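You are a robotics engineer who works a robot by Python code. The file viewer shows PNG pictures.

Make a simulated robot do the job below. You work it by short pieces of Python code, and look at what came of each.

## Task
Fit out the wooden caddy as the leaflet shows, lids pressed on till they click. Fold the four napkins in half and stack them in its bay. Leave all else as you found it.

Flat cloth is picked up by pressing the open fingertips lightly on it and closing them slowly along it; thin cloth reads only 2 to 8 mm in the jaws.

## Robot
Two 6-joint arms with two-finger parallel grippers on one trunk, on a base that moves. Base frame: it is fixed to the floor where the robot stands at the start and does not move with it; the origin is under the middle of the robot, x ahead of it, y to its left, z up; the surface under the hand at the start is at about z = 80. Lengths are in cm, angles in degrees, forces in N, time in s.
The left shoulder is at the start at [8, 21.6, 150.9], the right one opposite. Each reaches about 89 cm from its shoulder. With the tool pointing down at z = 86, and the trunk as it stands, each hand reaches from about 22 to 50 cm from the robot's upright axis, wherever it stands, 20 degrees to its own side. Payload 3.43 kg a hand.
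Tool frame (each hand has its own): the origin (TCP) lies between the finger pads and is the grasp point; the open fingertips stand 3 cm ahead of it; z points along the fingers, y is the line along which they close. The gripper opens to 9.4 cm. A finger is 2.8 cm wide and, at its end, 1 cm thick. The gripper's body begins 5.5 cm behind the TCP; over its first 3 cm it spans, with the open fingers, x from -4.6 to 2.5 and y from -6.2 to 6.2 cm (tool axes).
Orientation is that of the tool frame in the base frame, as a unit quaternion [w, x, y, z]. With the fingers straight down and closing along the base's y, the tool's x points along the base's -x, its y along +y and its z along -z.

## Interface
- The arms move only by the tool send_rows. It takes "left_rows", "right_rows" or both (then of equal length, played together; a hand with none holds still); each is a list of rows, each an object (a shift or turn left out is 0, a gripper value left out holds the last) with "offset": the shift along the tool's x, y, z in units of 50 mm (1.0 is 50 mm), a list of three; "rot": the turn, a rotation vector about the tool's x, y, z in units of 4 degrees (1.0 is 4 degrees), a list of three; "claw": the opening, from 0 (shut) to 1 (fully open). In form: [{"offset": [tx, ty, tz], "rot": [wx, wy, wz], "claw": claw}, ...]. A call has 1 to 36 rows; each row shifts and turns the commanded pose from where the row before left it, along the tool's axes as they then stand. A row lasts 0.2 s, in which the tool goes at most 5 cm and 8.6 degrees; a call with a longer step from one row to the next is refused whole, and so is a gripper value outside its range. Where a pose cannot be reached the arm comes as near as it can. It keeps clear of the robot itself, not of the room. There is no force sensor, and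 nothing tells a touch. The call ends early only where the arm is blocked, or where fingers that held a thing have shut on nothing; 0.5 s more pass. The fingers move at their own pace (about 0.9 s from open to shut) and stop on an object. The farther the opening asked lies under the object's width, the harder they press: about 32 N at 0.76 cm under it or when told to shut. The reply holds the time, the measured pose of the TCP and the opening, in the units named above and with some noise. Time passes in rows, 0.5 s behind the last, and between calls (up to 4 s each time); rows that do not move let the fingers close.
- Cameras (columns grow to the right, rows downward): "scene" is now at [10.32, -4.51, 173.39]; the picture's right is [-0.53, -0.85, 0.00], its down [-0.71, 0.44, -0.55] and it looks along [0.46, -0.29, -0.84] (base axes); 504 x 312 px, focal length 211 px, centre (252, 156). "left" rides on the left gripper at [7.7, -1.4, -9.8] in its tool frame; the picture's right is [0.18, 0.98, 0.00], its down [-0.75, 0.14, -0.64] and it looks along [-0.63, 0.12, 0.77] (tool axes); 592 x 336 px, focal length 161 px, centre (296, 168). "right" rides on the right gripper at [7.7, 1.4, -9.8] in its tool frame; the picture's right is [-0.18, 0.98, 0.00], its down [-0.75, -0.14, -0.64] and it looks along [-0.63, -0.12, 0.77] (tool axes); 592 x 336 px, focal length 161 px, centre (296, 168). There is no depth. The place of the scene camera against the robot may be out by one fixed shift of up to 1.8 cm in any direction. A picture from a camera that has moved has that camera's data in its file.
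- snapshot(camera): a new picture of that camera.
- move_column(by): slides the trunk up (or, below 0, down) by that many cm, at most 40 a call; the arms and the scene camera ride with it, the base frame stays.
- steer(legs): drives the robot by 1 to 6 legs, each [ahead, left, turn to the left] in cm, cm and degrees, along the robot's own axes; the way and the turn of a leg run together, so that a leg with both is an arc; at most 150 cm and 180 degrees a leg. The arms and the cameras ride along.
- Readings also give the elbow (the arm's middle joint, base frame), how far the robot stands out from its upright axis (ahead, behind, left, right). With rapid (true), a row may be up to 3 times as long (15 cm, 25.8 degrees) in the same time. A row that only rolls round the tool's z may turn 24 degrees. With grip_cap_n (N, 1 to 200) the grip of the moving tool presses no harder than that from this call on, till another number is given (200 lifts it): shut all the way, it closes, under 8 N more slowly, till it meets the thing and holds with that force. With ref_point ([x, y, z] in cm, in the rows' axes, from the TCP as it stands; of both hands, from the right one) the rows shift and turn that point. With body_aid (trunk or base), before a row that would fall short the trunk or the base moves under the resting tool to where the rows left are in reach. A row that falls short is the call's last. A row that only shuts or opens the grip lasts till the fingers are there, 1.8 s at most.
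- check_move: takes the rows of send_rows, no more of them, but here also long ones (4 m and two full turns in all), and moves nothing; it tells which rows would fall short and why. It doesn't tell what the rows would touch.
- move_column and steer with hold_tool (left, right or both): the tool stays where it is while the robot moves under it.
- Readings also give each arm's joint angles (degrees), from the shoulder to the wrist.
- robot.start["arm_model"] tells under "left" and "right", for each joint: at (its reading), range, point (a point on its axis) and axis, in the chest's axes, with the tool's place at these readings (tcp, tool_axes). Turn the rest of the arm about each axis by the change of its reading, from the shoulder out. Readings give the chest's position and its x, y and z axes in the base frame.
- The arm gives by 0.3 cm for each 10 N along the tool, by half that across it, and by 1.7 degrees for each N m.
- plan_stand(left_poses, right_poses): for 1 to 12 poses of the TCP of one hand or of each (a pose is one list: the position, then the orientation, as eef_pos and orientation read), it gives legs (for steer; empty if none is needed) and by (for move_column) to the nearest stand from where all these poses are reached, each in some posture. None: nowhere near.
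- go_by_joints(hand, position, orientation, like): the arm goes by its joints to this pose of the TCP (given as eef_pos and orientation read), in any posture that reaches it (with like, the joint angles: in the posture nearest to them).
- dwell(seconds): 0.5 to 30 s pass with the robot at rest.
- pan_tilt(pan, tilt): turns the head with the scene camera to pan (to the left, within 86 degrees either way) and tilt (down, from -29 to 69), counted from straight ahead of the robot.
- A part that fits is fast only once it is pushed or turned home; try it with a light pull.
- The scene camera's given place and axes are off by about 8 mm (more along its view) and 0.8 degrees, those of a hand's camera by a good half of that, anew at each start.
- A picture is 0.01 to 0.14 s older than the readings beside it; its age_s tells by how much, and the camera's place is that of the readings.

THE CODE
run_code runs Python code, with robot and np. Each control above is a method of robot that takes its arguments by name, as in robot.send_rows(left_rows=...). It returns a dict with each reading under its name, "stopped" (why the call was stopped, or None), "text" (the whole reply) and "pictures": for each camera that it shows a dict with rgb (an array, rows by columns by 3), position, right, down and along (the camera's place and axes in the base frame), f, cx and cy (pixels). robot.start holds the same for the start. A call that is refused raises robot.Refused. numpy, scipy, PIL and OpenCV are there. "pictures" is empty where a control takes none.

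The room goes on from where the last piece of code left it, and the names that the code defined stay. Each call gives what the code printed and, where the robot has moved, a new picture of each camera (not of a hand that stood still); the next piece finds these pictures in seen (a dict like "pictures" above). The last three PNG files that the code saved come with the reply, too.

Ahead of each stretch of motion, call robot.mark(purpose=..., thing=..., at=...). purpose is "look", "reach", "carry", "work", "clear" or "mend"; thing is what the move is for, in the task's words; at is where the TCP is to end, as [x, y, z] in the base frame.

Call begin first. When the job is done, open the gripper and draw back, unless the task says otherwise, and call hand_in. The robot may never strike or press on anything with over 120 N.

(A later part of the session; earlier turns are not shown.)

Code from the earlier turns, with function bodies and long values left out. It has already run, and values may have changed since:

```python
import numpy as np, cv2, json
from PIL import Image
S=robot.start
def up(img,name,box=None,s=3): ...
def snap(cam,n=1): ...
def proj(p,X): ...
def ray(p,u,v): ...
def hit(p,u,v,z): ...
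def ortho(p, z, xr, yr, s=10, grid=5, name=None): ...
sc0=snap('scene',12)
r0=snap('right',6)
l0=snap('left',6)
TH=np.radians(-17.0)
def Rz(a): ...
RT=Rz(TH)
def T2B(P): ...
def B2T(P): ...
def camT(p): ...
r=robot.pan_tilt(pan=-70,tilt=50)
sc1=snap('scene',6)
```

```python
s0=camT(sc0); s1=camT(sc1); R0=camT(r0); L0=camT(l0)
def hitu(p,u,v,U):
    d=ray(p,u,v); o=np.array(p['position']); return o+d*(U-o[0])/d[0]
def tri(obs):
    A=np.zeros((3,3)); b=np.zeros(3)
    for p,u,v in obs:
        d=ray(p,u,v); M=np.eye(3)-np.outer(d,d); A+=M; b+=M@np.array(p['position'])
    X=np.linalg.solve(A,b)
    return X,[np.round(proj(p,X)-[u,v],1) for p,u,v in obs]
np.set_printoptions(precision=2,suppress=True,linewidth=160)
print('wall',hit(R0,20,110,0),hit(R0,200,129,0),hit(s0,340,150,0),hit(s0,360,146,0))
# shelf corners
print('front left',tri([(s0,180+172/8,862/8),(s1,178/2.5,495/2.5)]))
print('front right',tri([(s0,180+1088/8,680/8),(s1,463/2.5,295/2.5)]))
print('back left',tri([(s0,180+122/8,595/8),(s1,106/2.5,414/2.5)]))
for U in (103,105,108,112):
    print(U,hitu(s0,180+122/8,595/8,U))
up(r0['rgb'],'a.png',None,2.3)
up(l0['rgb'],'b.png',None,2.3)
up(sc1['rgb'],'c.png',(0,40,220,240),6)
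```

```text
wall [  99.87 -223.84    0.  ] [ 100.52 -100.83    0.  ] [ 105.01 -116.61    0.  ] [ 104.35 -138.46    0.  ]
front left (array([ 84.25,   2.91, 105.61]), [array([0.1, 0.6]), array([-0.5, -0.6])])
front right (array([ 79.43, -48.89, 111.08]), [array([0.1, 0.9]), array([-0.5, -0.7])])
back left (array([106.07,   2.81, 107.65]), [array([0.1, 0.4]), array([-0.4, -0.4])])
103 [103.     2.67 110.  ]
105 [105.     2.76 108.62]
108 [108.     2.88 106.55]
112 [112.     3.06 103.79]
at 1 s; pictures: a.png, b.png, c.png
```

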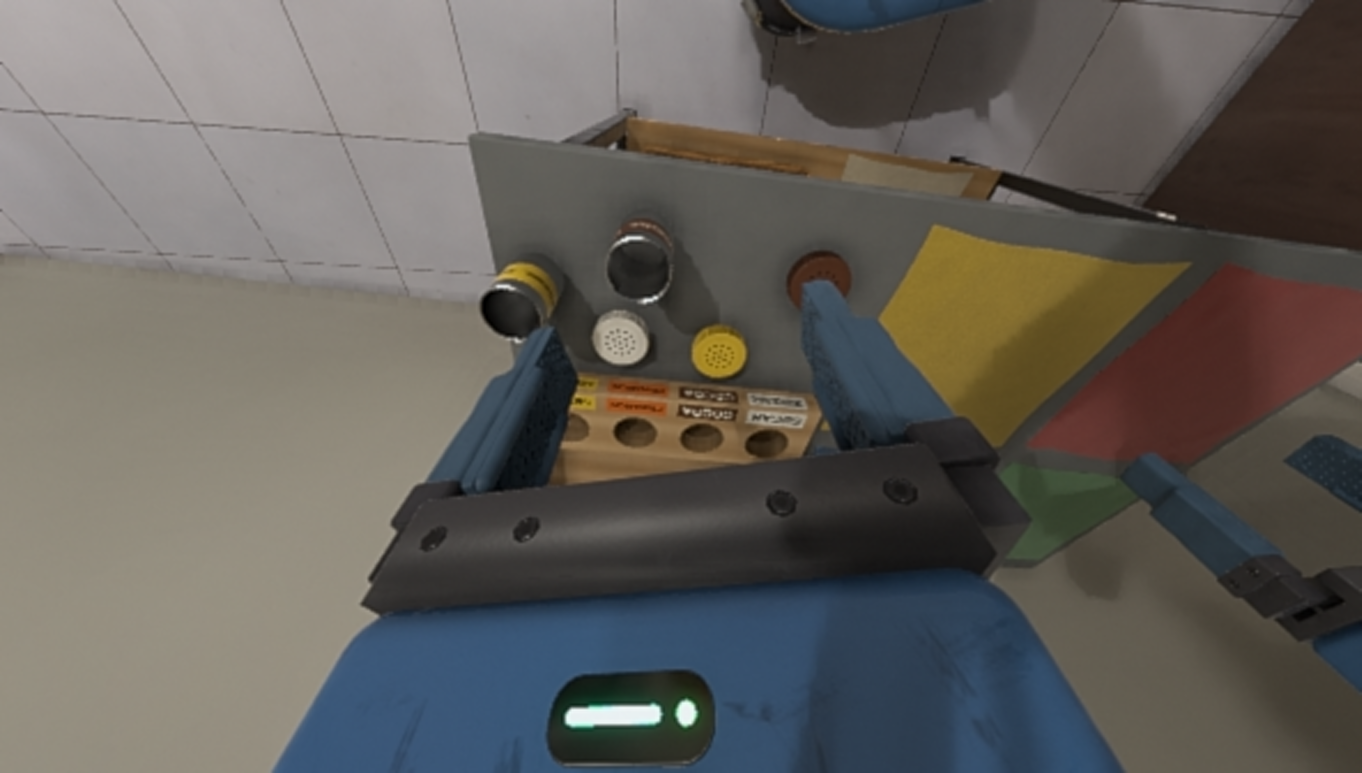

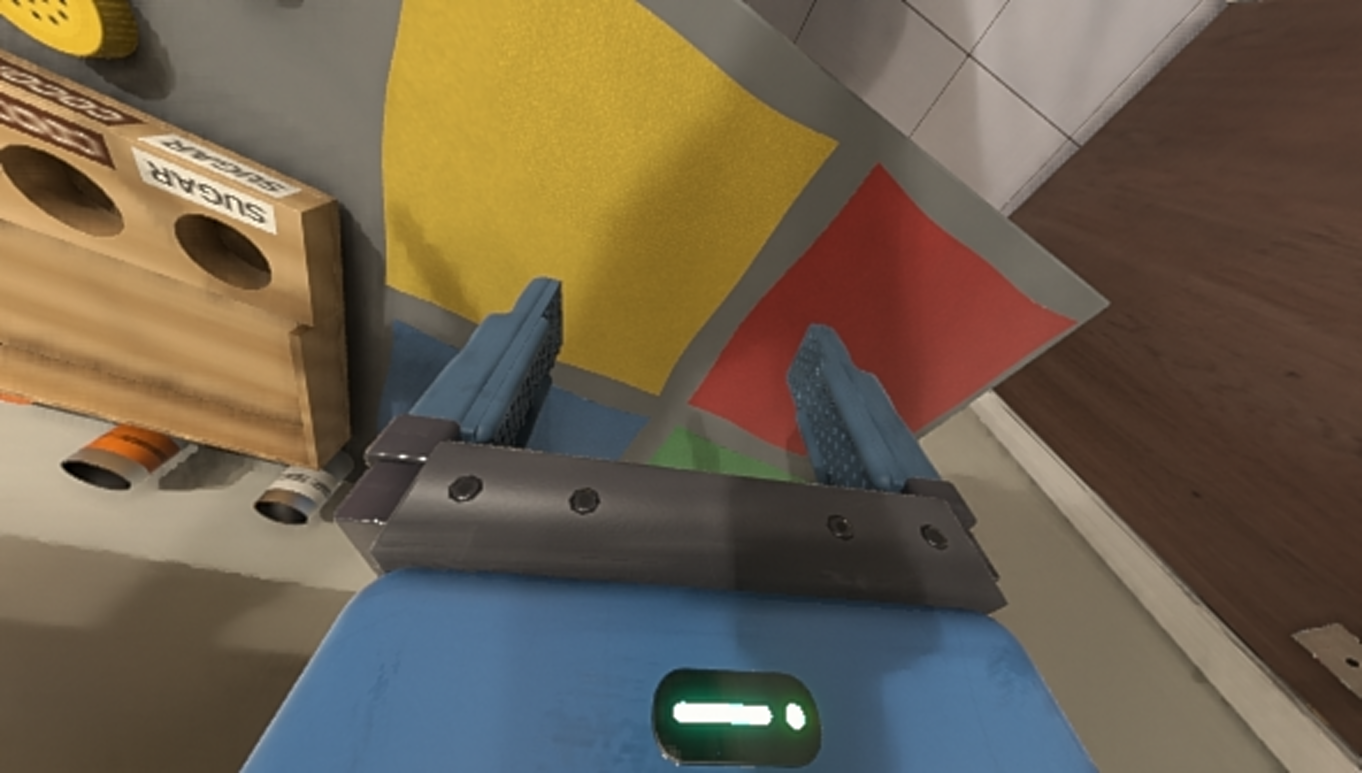

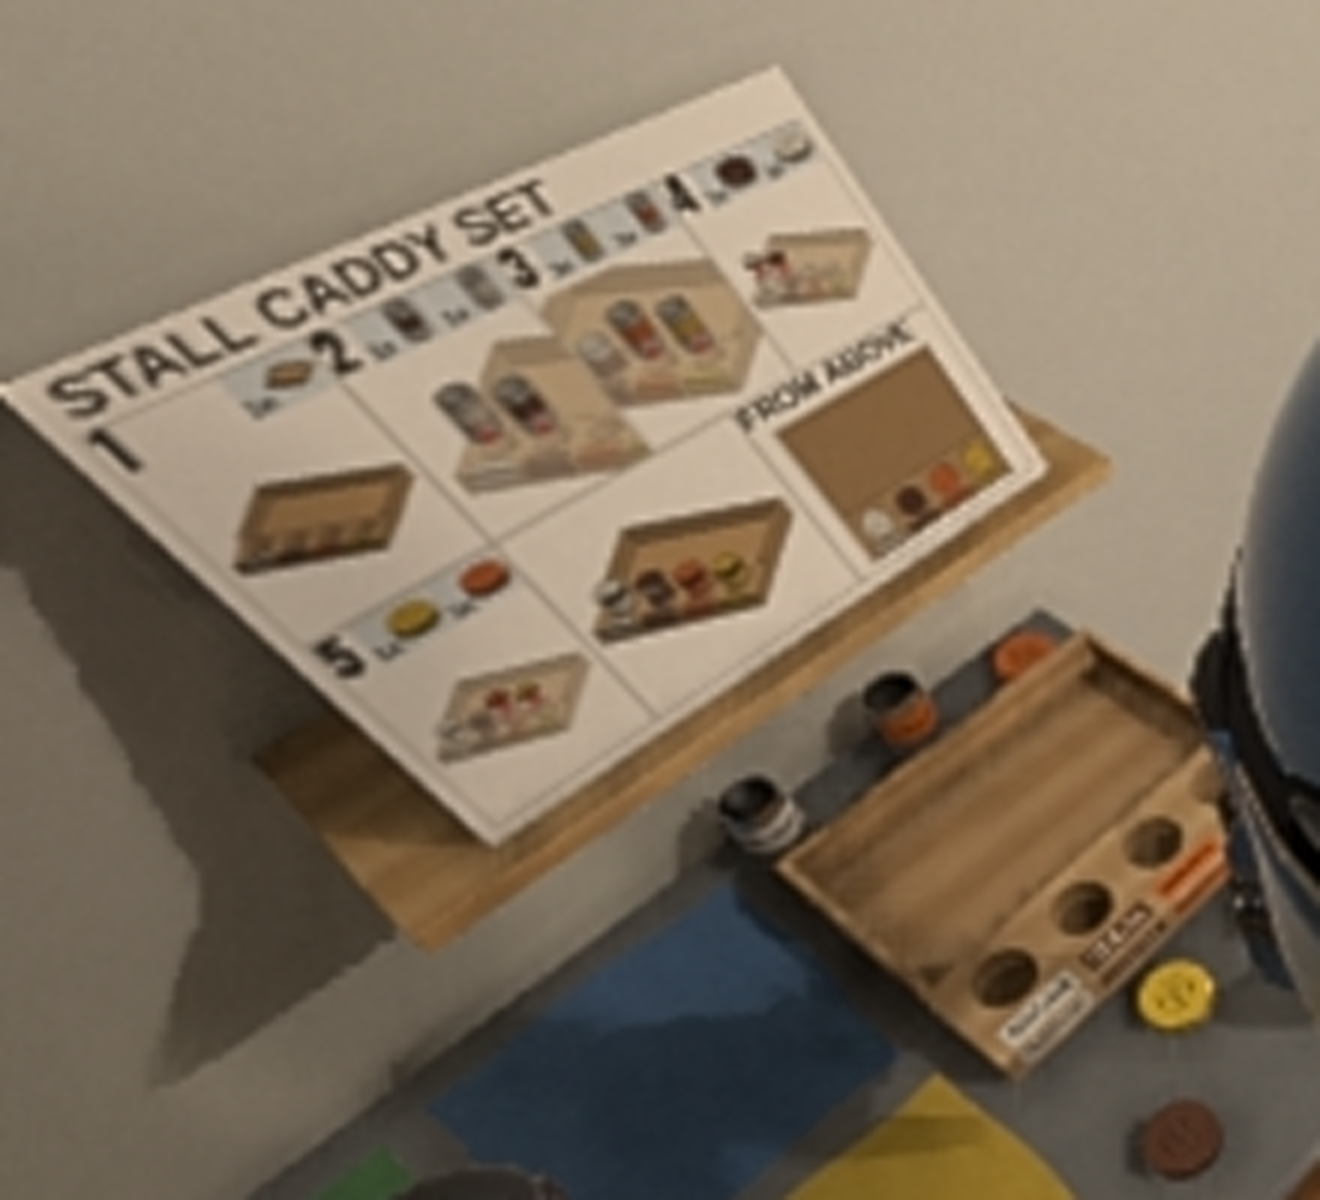

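```python
from scipy.spatial.transform import Rotation as Ro, Slerp
from scipy.optimize import least_squares
AM=S['arm_model']
def q2R(q): return Ro.from_quat([q[1],q[2],q[3],q[0]]).as_matrix()
def R2q(R):
    x,y,z,w=Ro.from_matrix(R).as_quat(); return [w,x,y,z]
def rv(v): return Ro.from_rotvec(v).as_matrix()
def fk(h,q):
    m=AM[h]; R=np.eye(3); t=np.zeros(3); pts=[]; ax=[]
    for i in range(7):
        a=np.array(m['axis'][i]); p=np.array(m['point'][i])
        pts.append(R@p+t); ax.append(R@a)
        if i==2: continue
        Ri=rv(a/np.linalg.norm(a)*np.radians(q[i]-m['at'][i]))
        t=t+R@(p-Ri@p); R=R@Ri
    return R@np.array(m['tcp'])+t, R@np.array(m['tool_axes']).T, np.array(pts), np.array(ax)
for h in('left','right'):
    p,R,pts,ax=fk(h,[0]*7); print(h,p,'\n',R,'\n',pts,'\n',ax)
```

```text
left [  7.99  21.57 -88.47] 
 [[-1. -0.  0.]
 [-0.  1. -0.]
 [-0. -0. -1.]] 
 [[  7.97  21.58  10.21]
 [  7.97  21.58   0.02]
 [  7.98  21.58 -10.85]
 [ 11.68  21.57 -36.22]
 [  7.99  21.57 -46.38]
 [  7.98  21.57 -67.97]
 [  7.99  21.57 -74.97]] 
 [[-0.  0.  1.]
 [ 0. -1.  0.]
 [ 0.  0.  0.]
 [ 0. -1.  0.]
 [-0.  0.  1.]
 [ 0. -1.  0.]
 [-0.  0.  1.]]
right [  7.98 -21.55 -88.47] 
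 [[-1. -0.  0.]
 [-0.  1.  0.]
 [-0.  0. -1.]] 
 [[  7.97 -21.55  10.21]
 [  7.97 -21.55   0.02]
 [  7.97 -21.55 -10.85]
 [ 11.67 -21.55 -36.22]
 [  7.97 -21.56 -46.38]
 [  7.98 -21.56 -67.97]
 [  7.98 -21.55 -74.97]] 
 [[ 0. -0. -1.]
 [-0. -1.  0.]
 [ 0.  0.  0.]
 [-0. -1.  0.]
 [ 0. -0. -1.]
 [ 0. -1.  0.]
 [ 0.  0. -1.]]
at 1 s; pictures: none, as the robot has not moved
```

```python
def Ry(a):
    c,s=np.cos(a),np.sin(a); return np.array([[c,0,s],[0,1,0],[-s,0,c]])
def Rx(a):
    c,s=np.cos(a),np.sin(a); return np.array([[1,0,0],[0,c,-s],[0,s,c]])
D=np.radians
RD=np.diag([-1.,1,-1])
L1=np.hypot(3.7,36.23); L2=np.hypot(3.7,31.75); A1=np.arctan2(3.7,36.23); A2=np.arctan2(3.7,31.75)
RNG=np.array(AM['left']['range'])
def ik(h,p,R,stand):
    """p,R in table frame; stand=(u,v,heading_deg(table frame),chest z). returns list of (q,margin,elbow,wrist)"""
    Rb=Rz(D(stand[2])); o=np.array([stand[0],stand[1],stand[3]])
    pc=Rb.T@(np.array(p,float)-o); Rc=Rb.T@R
    sg=1 if h=='left' else -1
    Sh=np.array([7.97,21.56*sg,0]); W=pc-20.5*Rc[:,2]; d=W-Sh
    yaw=np.arctan2(d[1],d[0]); r=np.hypot(d[0],d[1]); dist=np.linalg.norm(d)
    c=(dist**2-L1**2-L2**2)/(2*L1*L2)
    if c>1: return []
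    b=np.arccos(max(c,-1)); q4=b+A1+A2
    phi=np.arctan2(r,-d[2]); a1=phi-np.arctan2(L2*np.sin(b),L1+L2*np.cos(b)); q2=a1-A1
    E=Sh+Rz(yaw)@np.array([L1*np.sin(a1),0,-L1*np.cos(a1)])
    M=(Rz(yaw)@Ry(-(q2+q4))).T@Rc@RD
    out=[]
    for s in(1,-1):
        be=s*np.arccos(np.clip(M[2,2],-1,1))
        al=np.arctan2(s*M[1,2],s*M[0,2]); ga=np.arctan2(s*M[2,1],-s*M[2,0])
        q=np.degrees([sg*yaw,q2,0,q4,sg*al,-be,sg*ga])
        m=np.minimum(q-RNG[:,0],RNG[:,1]-q); m[2]=999
        out.append((q,m.min(),Rb@E+o,Rb@W+o,dist))
    return out
def tool(yaw=0,tilt=0,roll=0):
    """yaw: heading of the lean; tilt: fingers swing from straight down toward heading; roll about tool z"""
    return Rz(D(yaw))@Ry(-D(tilt))@RD@Rz(D(roll))
st0=(0,0,17,150.84)
print(ik('left',B2T(S['left_eef_pos']),RT.T@q2R(S['left_orientation']),st0)[0][0],S['left_joint angles'])
print(ik('right',B2T(S['right_eef_pos']),RT.T@q2R(S['right_orientation']),st0)[0][0],S['right_joint angles'])
def show(h,p,R,st):
    s=ik(h,p,R,st)
    if not s: print('   out of reach'); return
    for q,m,E,W,d in s:
        if m>-10: print('  ',h,q.round(0),'margin %.0f'%m,'elbow',E.round(0),'wrist',W.round(1),'d %.1f'%d)
for z in (140,130,125,120):
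    st=(13,-25,0,z); print(z)
    for t in (0,20): show('right',(48,-36.5,88),tool(0,t),st)
    for t in (0,50): show('right',(68.5,-28,95),tool(0,t),st)
    show('left',(98.5,-17,87),tool(0,50),st)
    show('right',(98.5,-44,83.3),tool(0,35),st)
up(R0['rgb'],'a.png',(195,85,375,205),7)
```

```text
[-34.75  31.64   0.    60.37   0.   -92.01  34.75] [-34.8, 31.5, 0.0, 60.7, 0.0, -92.1, 34.7]
[  42.99   -1.04    0.    114.97   -0.09 -113.86  -43.03] [43.1, -1.1, 0.0, 115.1, -0.1, -113.9, -43.1]
140
   right [ -20.  -10.    0.  115.   -0. -105.   20.] margin 10 elbow [ 18. -48. 104.] wrist [ 48.  -36.5 108.5] d 42.7
   right [-27. -21.   0. 122.  -9. -83.  26.] margin 25 elbow [ 13. -51. 105.] wrist [ 41.  -36.5 107.3] d 39.7
   right [ -27.  -21.    0.  122.  171.   83. -154.] margin -7 elbow [ 13. -51. 105.] wrist [ 41.  -36.5 107.3] d 39.7
   right [ -21.   27.    0.   81.   -0. -108.   21.] margin 7 elbow [ 39. -39. 109.] wrist [ 68.5 -28.  115.5] d 56.6
   right [-30.   2.   0. 102. -26. -61.  34.] margin 45 elbow [ 25. -44. 104.] wrist [ 52.8 -28.  108.2] d 48.7
   right [ -30.    2.    0.  102.  154.   61. -146.] margin 10 elbow [ 25. -44. 104.] wrist [ 52.8 -28.  108.2] d 48.7
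   out of reach
   out of reach
130
   right [ -20.   -5.    0.  129.   -0. -124.   20.] margin -9 elbow [ 22. -46.  94.] wrist [ 48.  -36.5 108.5] d 36.0
   right [ -27.  -17.    0.  137.   -9. -103.   23.] margin 10 elbow [ 15. -50.  94.] wrist [ 41.  -36.5 107.3] d 31.9
   right [ -27.  -17.    0.  137.  171.  103. -157.] margin -7 elbow [ 15. -50.  94.] wrist [ 41.  -36.5 107.3] d 31.9
   right [ -21.   32.    0.   91.   -0. -123.   21.] margin -8 elbow [ 42. -38. 101.] wrist [ 68.5 -28.  115.5] d 53.0
   right [-30.   7.   0. 115. -23. -77.  26.] margin 32 elbow [ 28. -43.  94.] wrist [ 52.8 -28.  108.2] d 42.8
   right [ -30.    7.    0.  115.  157.   77. -154.] margin 7 elbow [ 28. -43.  94.] wrist [ 52.8 -28.  108.2] d 42.8
   out of reach
   out of reach
125
   right [ -27.  -12.    0.  144.  -10. -114.   21.] margin 1 elbow [ 18. -48.  89.] wrist [ 41.  -36.5 107.3] d 28.6
   right [ -27.  -12.    0.  144.  170.  114. -159.] margin -6 elbow [ 18. -48.  89.] wrist [ 41.  -36.5 107.3] d 28.6
   right [-30.  11.   0. 120. -23. -86.  22.] margin 27 elbow [ 30. -41.  90.] wrist [ 52.8 -28.  108.2] d 40.5
   right [ -30.   11.    0.  120.  157.   86. -158.] margin 7 elbow [ 30. -41.  90.] wrist [ 52.8 -28.  108.2] d 40.5
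   left [-12.  57.   0.  25. -17. -34.  22.] margin 23 elbow [ 53. -10. 108.] wrist [ 82.8 -17.  100.2] d 68.0
   left [ -12.   57.    0.   25.  163.   34. -158.] margin 1 elbow [ 53. -10. 108.] wrist [ 82.8 -17.  100.2] d 68.0
   out of reach
120
   right [-30.  16.   0. 124. -23. -94.  19.] margin 21 elbow [ 33. -40.  86.] wrist [ 52.8 -28.  108.2] d 38.7
   right [ -30.   16.    0.  124.  157.   94. -161.] margin 7 elbow [ 33. -40.  86.] wrist [ 52.8 -28.  108.2] d 38.7
   left [-12.  54.   0.  41. -13. -46.  17.] margin 39 elbow [ 52. -10. 101.] wrist [ 82.8 -17.  100.2] d 66.3
   left [ -12.   54.    0.   41.  167.   46. -163.] margin -3 elbow [ 52. -10. 101.] wrist [ 82.8 -17.  100.2] d 66.3
   out of reach
at 1 s; pictures: a.png
```

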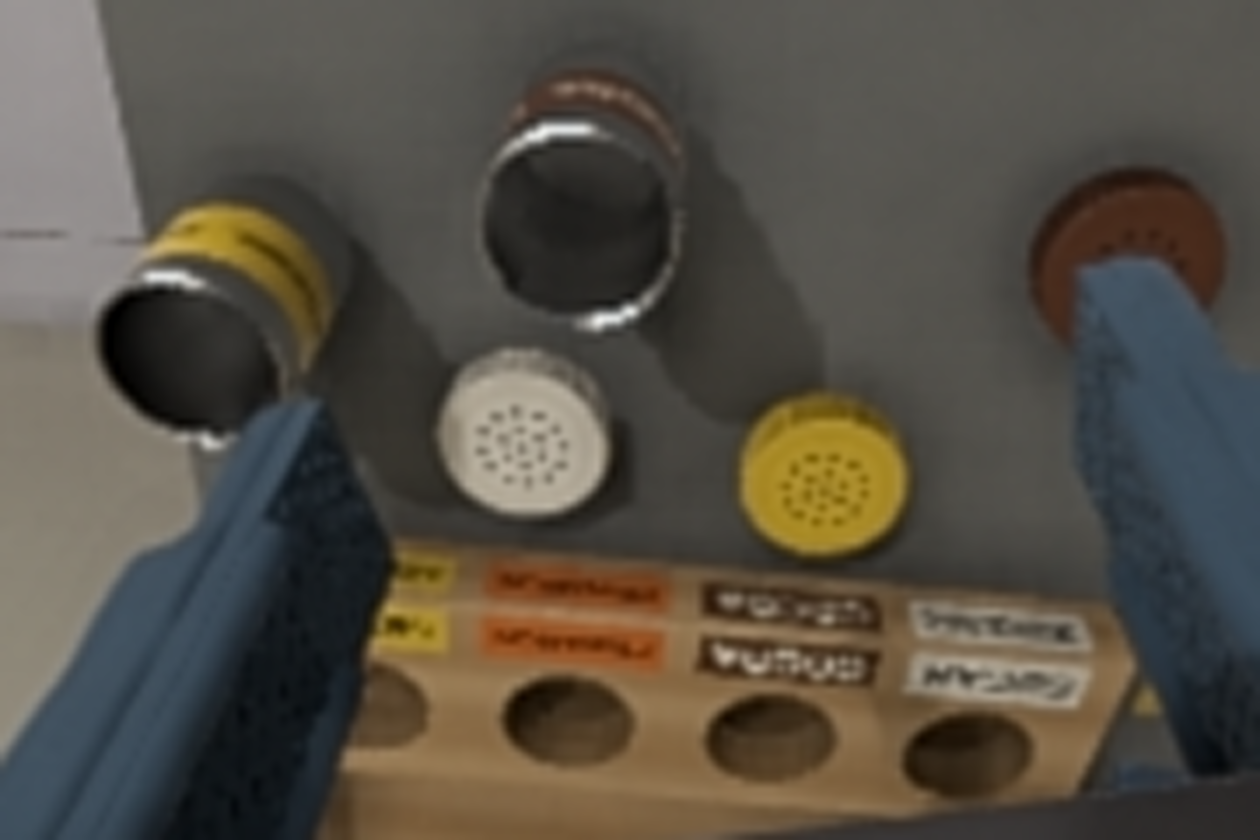

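```python
ST={'r':r}
def upd(r):
    ST['r']=r; return r
def stand():
    r=ST['r']; c=B2T(r['chest position']); ax=np.array(r['chest axes'])[0]
    return (c[0],c[1],np.degrees(np.arctan2(ax[1],ax[0])-TH),c[2])
def pose(h):
    r=ST['r']; return B2T(r[h+'_eef_pos']),RT.T@q2R(r[h+'_orientation'])
def leg_to(u,v,hd):
    s=stand(); th=D(hd-s[2]); d=Rz(D(s[2]))[:2,:2].T@(np.array([u,v])-np.array(s[:2]))
    if abs(th)>1e-3:
        V=np.array([[np.sin(th),-(1-np.cos(th))],[1-np.cos(th),np.sin(th)]])/th; d=np.linalg.solve(V,d)
    return [float(d[0]),float(d[1]),float(np.degrees(th))]
def mark(p,thing,at): robot.mark(purpose=p,thing=thing,at=[float(x) for x in T2B(at)])
def status():
    r=ST['r']; print('t',r['t'],'stopped',r['stopped'],'stand',np.round(stand(),2),'out',r['stands out'])
    for h in('left','right'):
        p,R=pose(h); print(' ',h,p,'z',R[:,2],'y',R[:,1],'gap',r[h+'_finger_gap'],r[h+'_joint angles'])
lg=leg_to(15.5,-25,0); print(lg)
mark('reach','cocoa shaker (stand in front of the caddy)',(48,-69.5,103.5))
upd(robot.steer(legs=[lg])); status()
upd(robot.pan_tilt(pan=0,tilt=52)); status()
def snapT(cam,n=4):
    p=camT(snap(cam,n)); p['cam']=cam; p['stand']=stand()
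    if cam!='scene': p['tp'],p['tR']=pose(cam); p['gap']=ST['r'][cam+'_finger_gap']
    PICS.append(p); p['id']=len(PICS)-1
    return p
PICS=[]
s2=snapT('scene',8); l2=snapT('left'); r2=snapT('right')
up(s2['rgb'],'a.png',None,2.7); up(l2['rgb'],'b.png',None,2.3); up(r2['rgb'],'c.png',None,2.3)
```

```text
[11.644550353053665, -27.100394082733423, -17.0]
t 7.8 stopped stopped in leg 1: the robot was blocked (the scanner: something stands in the base's way); the commanded pose is now the measured one stand [ 12.59 -18.44   4.06 150.84] out [58.0, 40.0, 37.0, 51.0]
  left [ 65.44 -23.94  98.85] z [ 0.  0. -1.] y [-0.07  1.    0.  ] gap 9.41 [-34.8, 31.5, 0.0, 60.6, 0.0, -92.1, 34.7]
  right [ 48.14 -60.52 103.54] z [ 0. -0. -1.] y [-0.07  1.   -0.  ] gap 9.41 [43.1, -1.1, 0.0, 115.1, -0.1, -113.9, -43.1]
t 9.6 stopped None stand [ 12.59 -18.43   4.06 150.84] out [58.0, 40.0, 37.0, 51.0]
  left [ 65.44 -23.94  98.85] z [ 0.  0. -1.] y [-0.07  1.    0.  ] gap 9.41 [-34.8, 31.5, 0.0, 60.6, 0.0, -92.1, 34.7]
  right [ 48.14 -60.52 103.54] z [ 0. -0. -1.] y [-0.07  1.   -0.  ] gap 9.41 [43.1, -1.1, 0.0, 115.1, -0.1, -113.9, -43.1]
at 10 s; pictures: scene, right, left, a.png, b.png, c.png
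```

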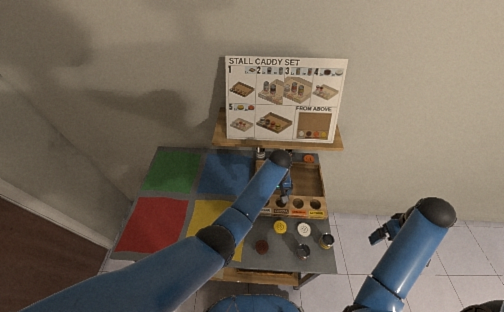

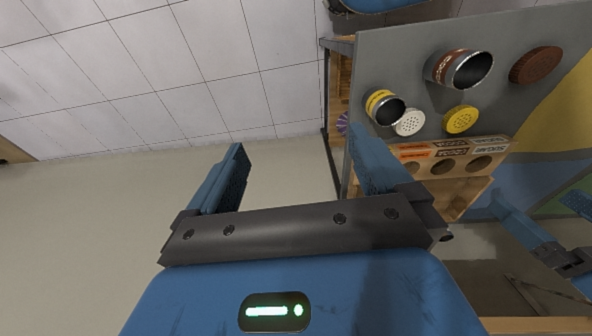

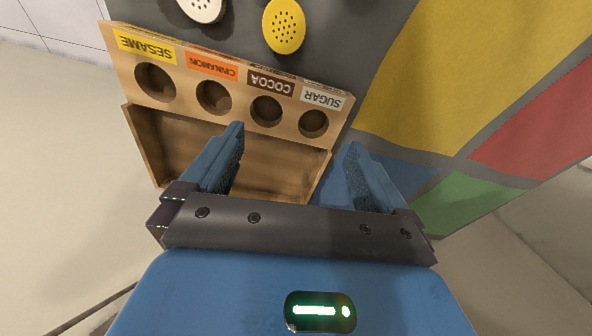

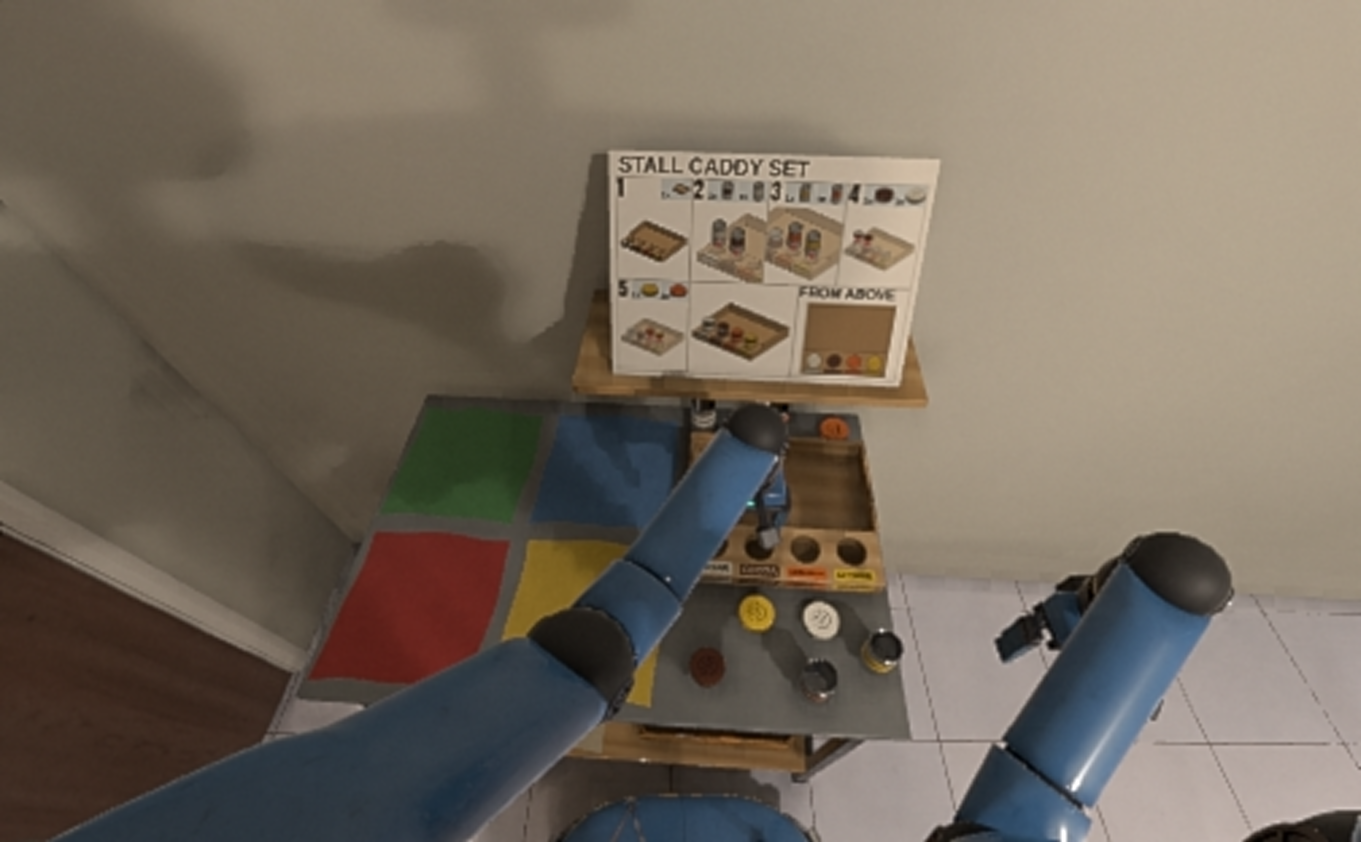

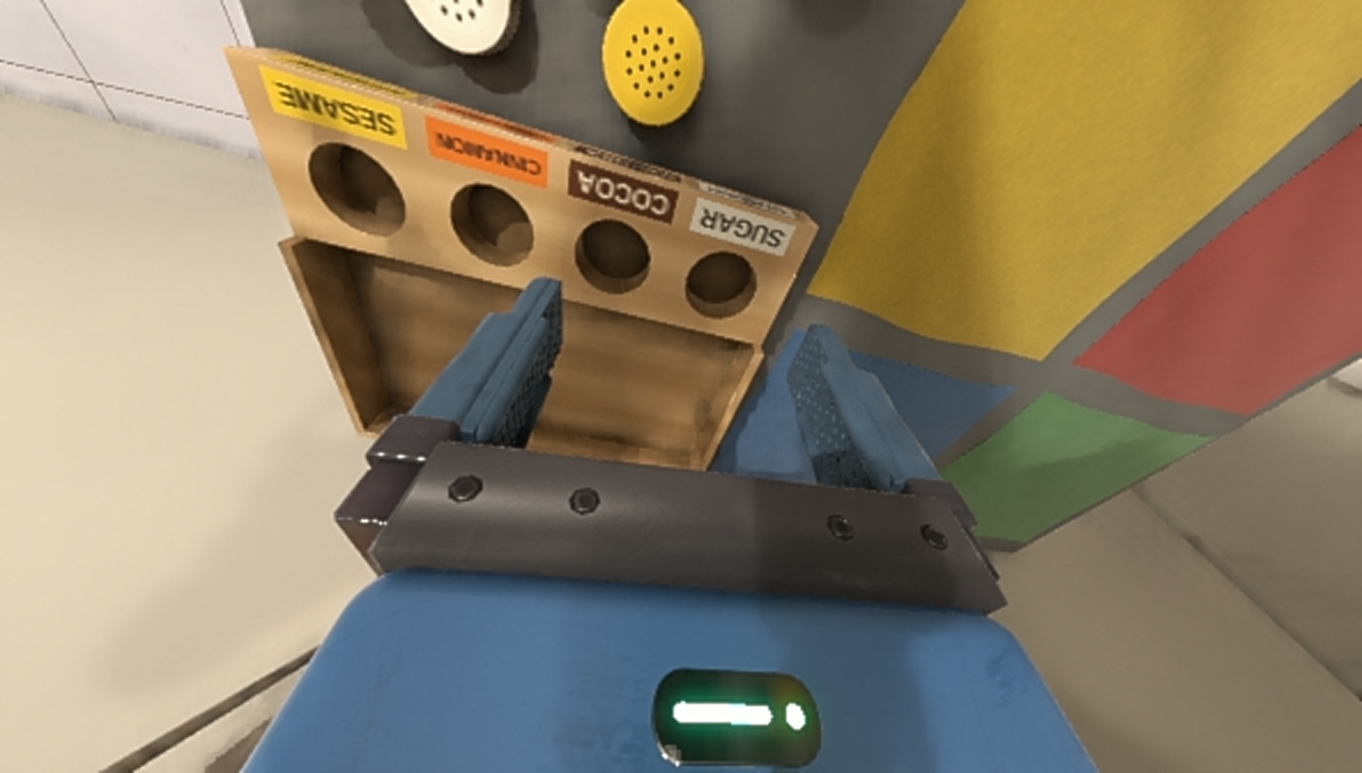

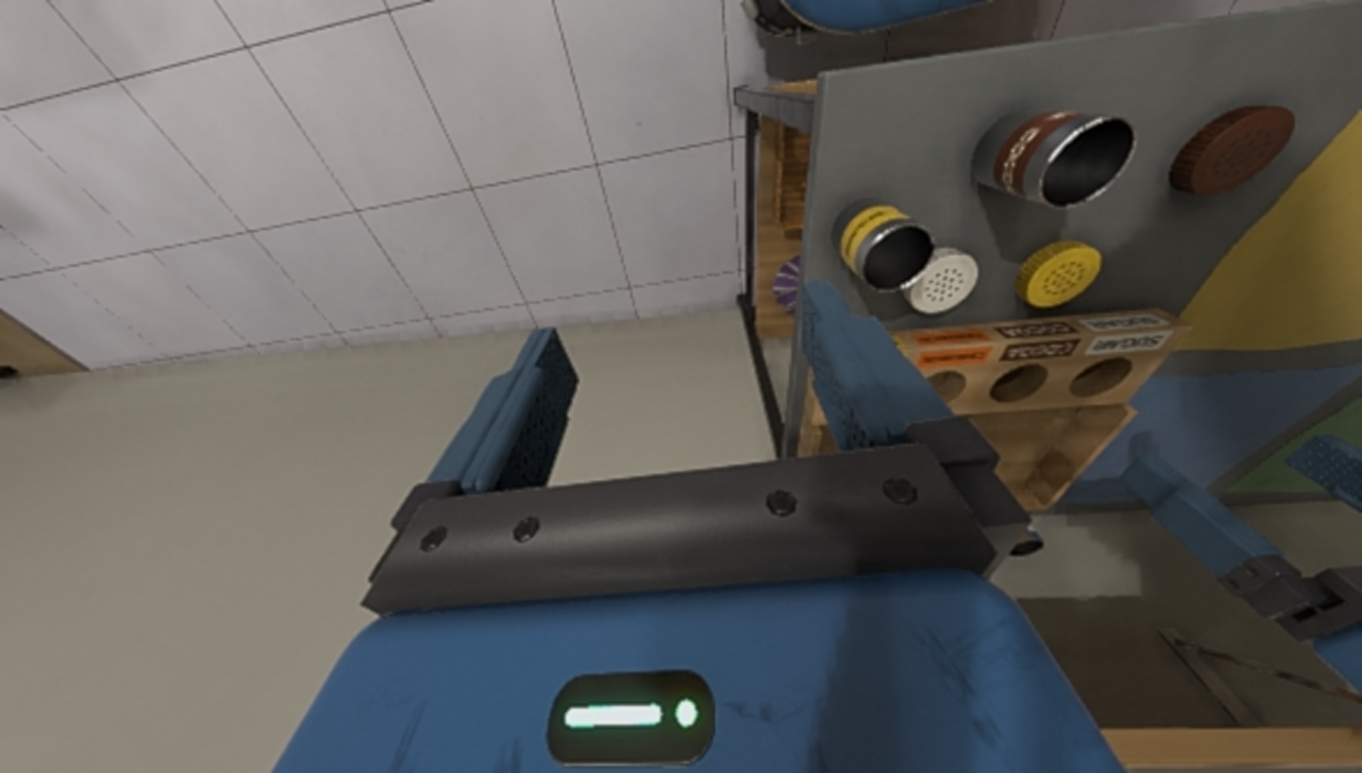

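```python
print('front left bottom',tri([(s0,180+172/8,862/8),(s2,573/2.7,393/2.7)]))
print('front right bottom',tri([(s0,180+1088/8,688/8),(s2,928/2.7,406/2.7)]))
print('back left',tri([(s0,180+122/8,595/8),(s2,595/2.7,292/2.7)]))
for U in (78,82,86,90):
    print(U,hitu(r2,1250/2.3,729/2.3,U),hitu(r2,1250/2.3,764/2.3,U),hitu(s2,800/2.7,402/2.7,U),hitu(s0,180+600/8,785/8,U))
up(r2['rgb'],'a.png',(420,200,592,336),7)
up(s2['rgb'],'b.png',(200,45,360,185),8)
ortho(l2,84,(55,100),(-55,-5),24,grid=2,name='c.png')
```

```text
front left bottom (array([ 79.4 ,   2.45, 110.09]), [array([0.5, 0.6]), array([-0.4, -0.7])])
front right bottom (array([ 80.62, -49.89, 109.79]), [array([0.3, 0.2]), array([-0.3, -0.3])])
back left (array([101.29,   2.53, 111.02]), [array([0.2, 0.3]), array([-0.2, -0.3])])
78 [ 78.   -25.51 108.99] [ 78.   -27.24 110.63] [ 78.   -30.85 112.04] [ 78.   -20.13 111.71]
82 [ 82.   -21.88 108.54] [ 82.   -23.8  110.35] [ 82.   -31.85 107.36] [ 82.   -21.25 108.02]
86 [ 86.   -18.25 108.08] [ 86.   -20.36 110.06] [ 86.   -32.84 102.69] [ 86.   -22.38 104.33]
90 [ 90.   -14.63 107.62] [ 90.   -16.92 109.77] [ 90.   -33.84  98.01] [ 90.   -23.51 100.63]
at 10 s; pictures: a.png, b.png, c.png
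```

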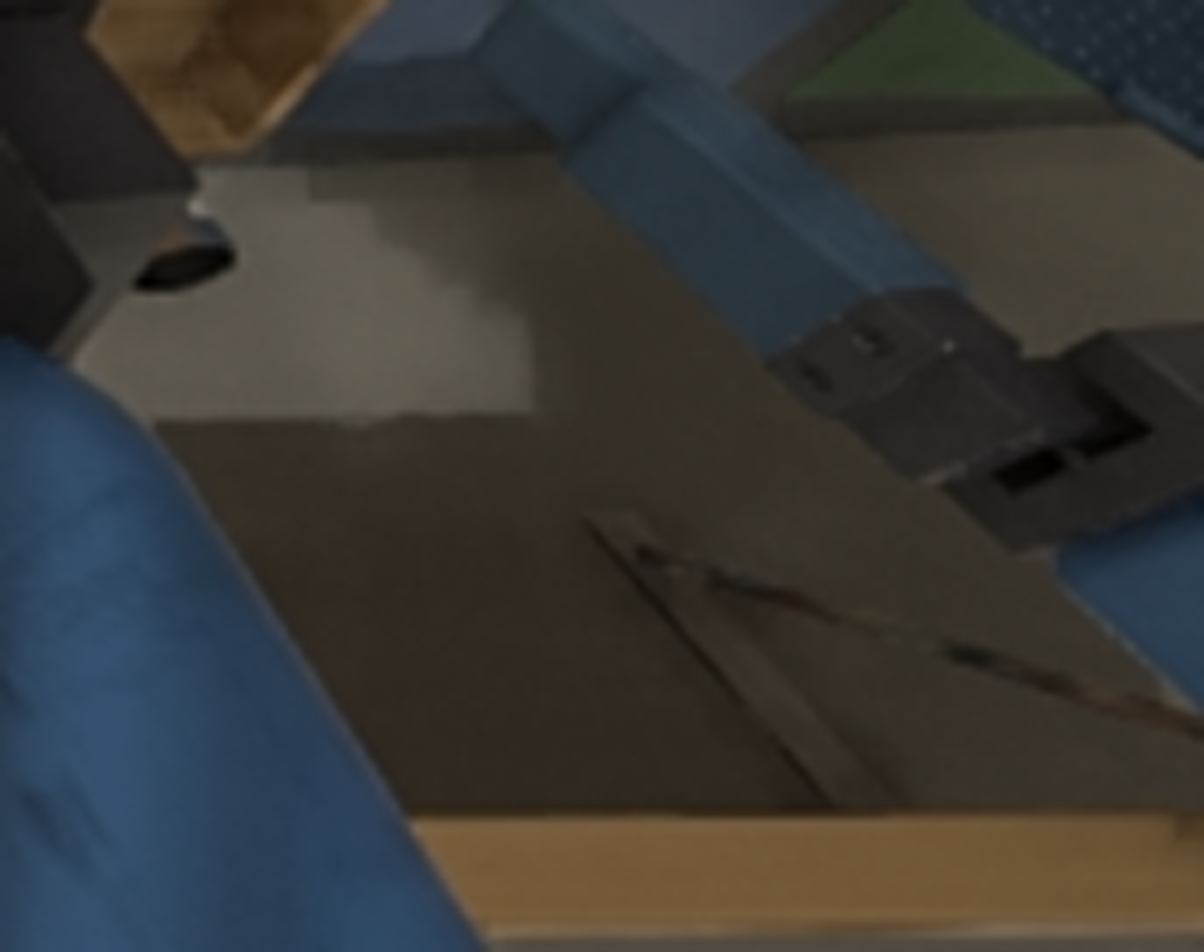

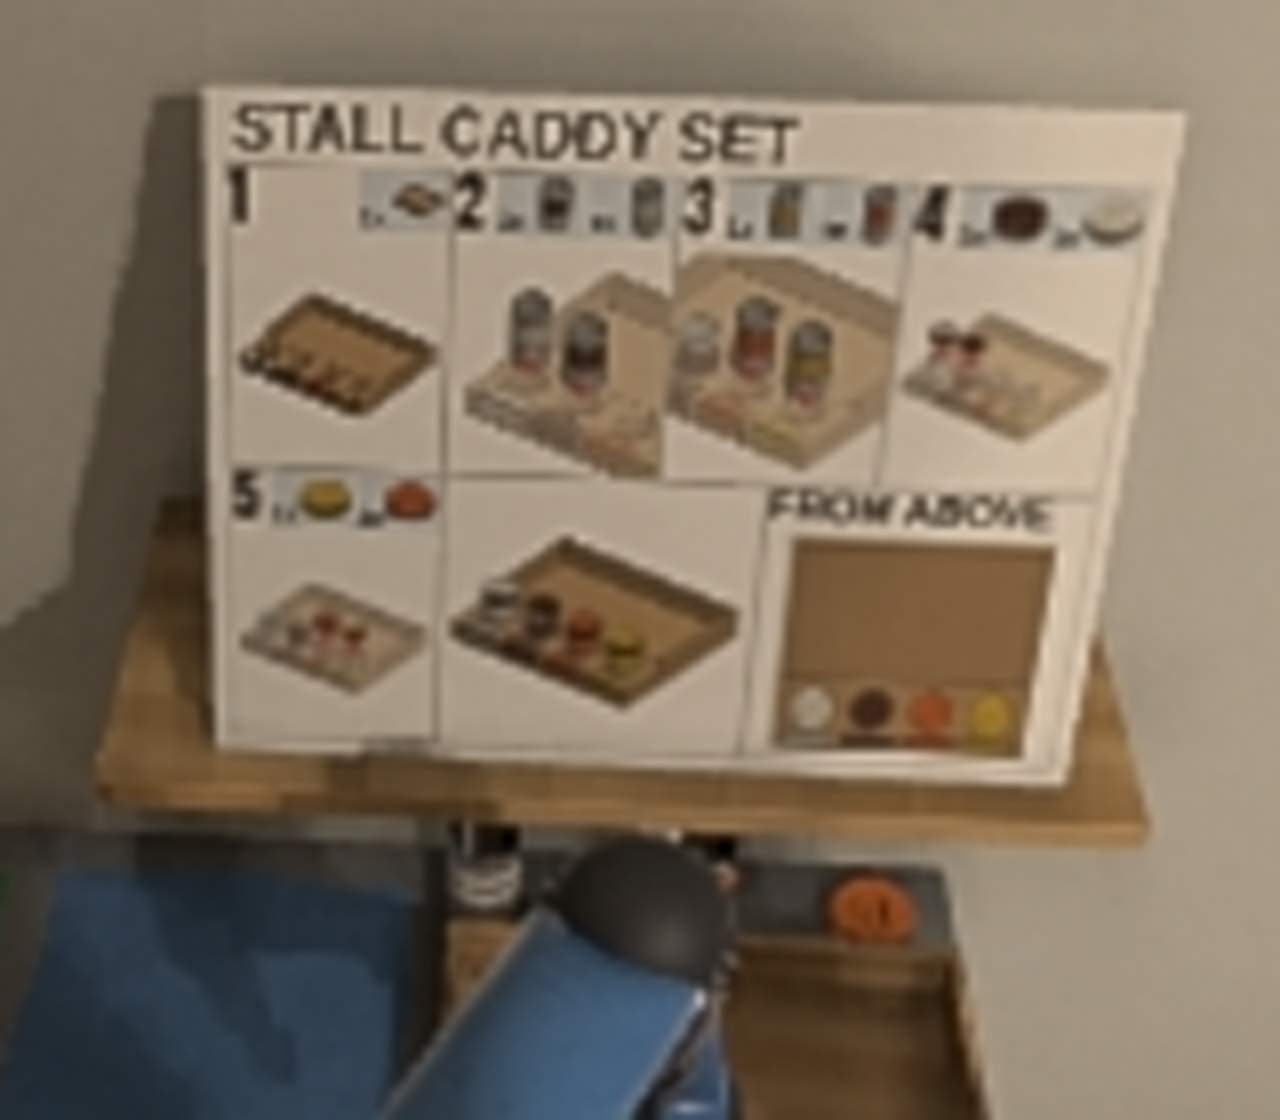

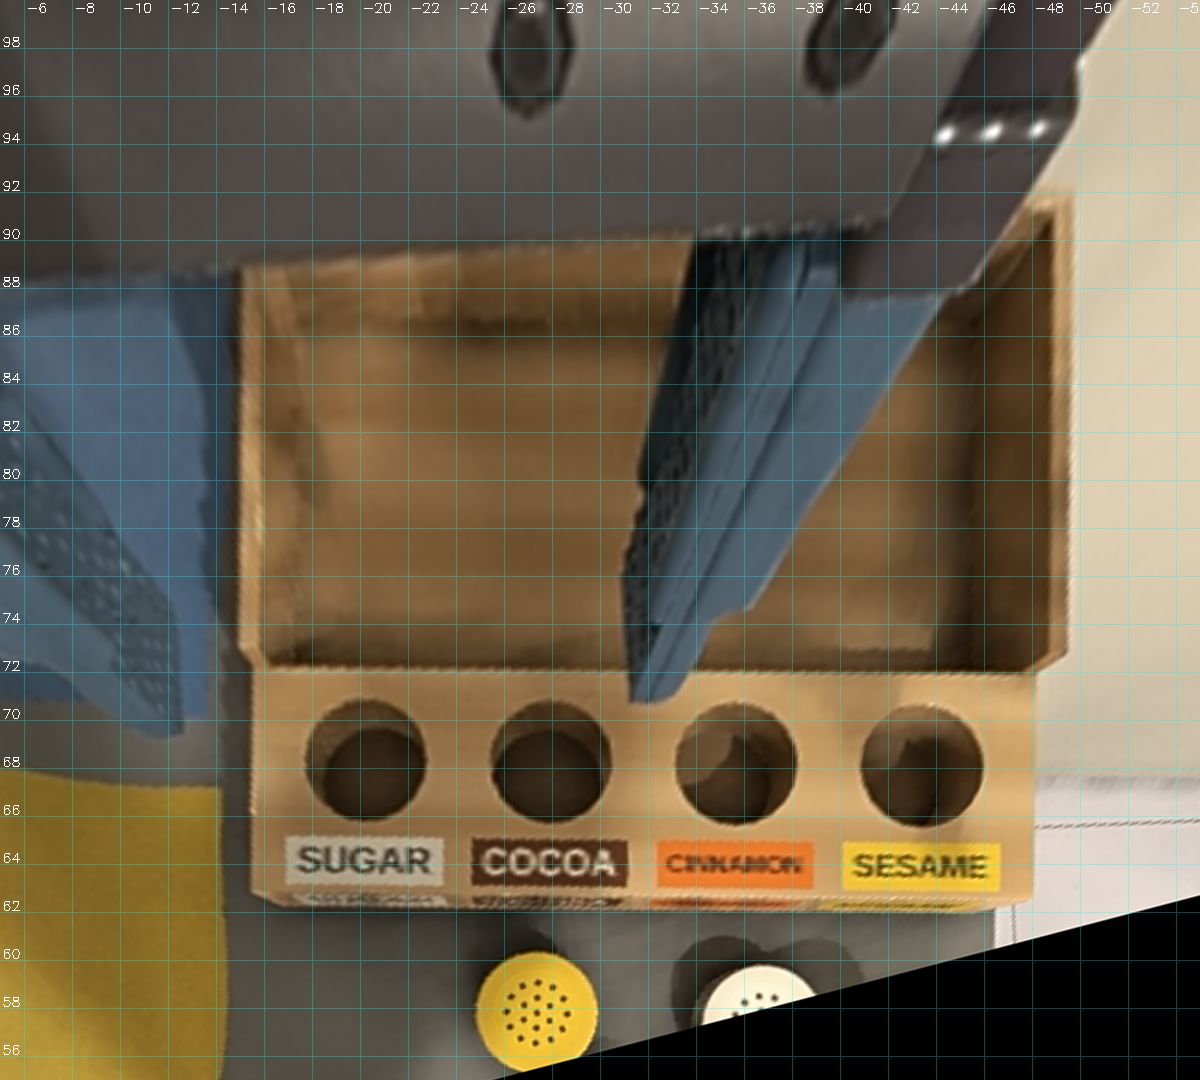

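```python
for U in(100,102,104): print(U,hitu(r2,420+590/7,200+515/7,U),hitu(r2,420+640/7,200+552/7,U-0.5))
v0=hitu(r2,420+640/7,200+552/7,101.5)[1]
d=ray(r2,591,200+715/7); o=r2['position']; print(o+d*(v0-o[1])/d[1])
for p,h in((R0,'right'),(L0,'left')):
    p['cam']=h; p['tp']=B2T(S[h+'_eef_pos']); p['tR']=RT.T@q2R(S[h+'_orientation']); p['gap']=9.41; p['stand']=st0
def camtool(p):
    R=p['tR']; return dict(position=R.T@(p['position']-p['tp']),right=R.T@p['right'],down=R.T@p['down'],along=R.T@p['along'],f=p['f'],cx=p['cx'],cy=p['cy'],rgb=p['rgb'])
for p in(R0,r2,L0,l2):
    c=camtool(p); print(p['cam'],c['position'].round(3),np.round(c['right']*100,2),np.round(c['along']*100,2))
def draw(p,polys,name,box=None,s=4,col=(255,0,255)):
    if box is None: box=(0,0,p['rgb'].shape[1],p['rgb'].shape[0])
    im=cv2.resize(p['rgb'][box[1]:box[3],box[0]:box[2]],None,fx=s,fy=s,interpolation=cv2.INTER_CUBIC).copy()
    for P in polys:
        P=np.asarray(P,float)
        uv=(proj(p,P)-np.array(box[:2]))*s-0.5
        if uv.ndim==1 or len(uv)==1: cv2.circle(im,tuple(np.round(uv.reshape(2)).astype(int).tolist()),2,col,-1)
        else: cv2.polylines(im,[np.round(uv*16).astype(np.int32)],False,col,1,cv2.LINE_AA,4)
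    if name: Image.fromarray(im).save(name)
    return im
def fingers(g):
    out=[]
    for s in(1,-1):
        y=s*g/2
        out.append([(1.4,y,-3),(1.4,y,3),(-1.4,y,3),(-1.4,y,-3)]); out.append([(1.4,y,3),(1.4,y+s,3),(-1.4,y+s,3),(-1.4,y,3)])
    return out
draw(camtool(r2),fingers(9.41),'a.png',(150,100,450,270),4.5)
draw(camtool(l2),fingers(9.41),'b.png',(140,100,440,270),4.5)
```

```text
100 [100.    -5.94  97.2 ] [99.5  -5.74 98.64]
102 [102.    -4.14  96.66] [101.5   -3.92  98.15]
104 [104.    -2.34  96.12] [103.5   -2.1   97.65]
[ 89.54  -3.92 105.54]
right [ 7.73  1.42 -9.78] [-18.3   98.31   0.03] [-63.17 -11.78  76.62]
right [ 7.72  1.42 -9.79] [-18.46  98.28  -0.  ] [-63.11 -11.85  76.66]
left [ 7.63 -1.4  -9.85] [18.4  98.29  0.14] [-63.15  11.71  76.65]
left [ 7.64 -1.38 -9.85] [18.43 98.28  0.13] [-63.16  11.74  76.64]
at 10 s; pictures: a.png, b.png
```

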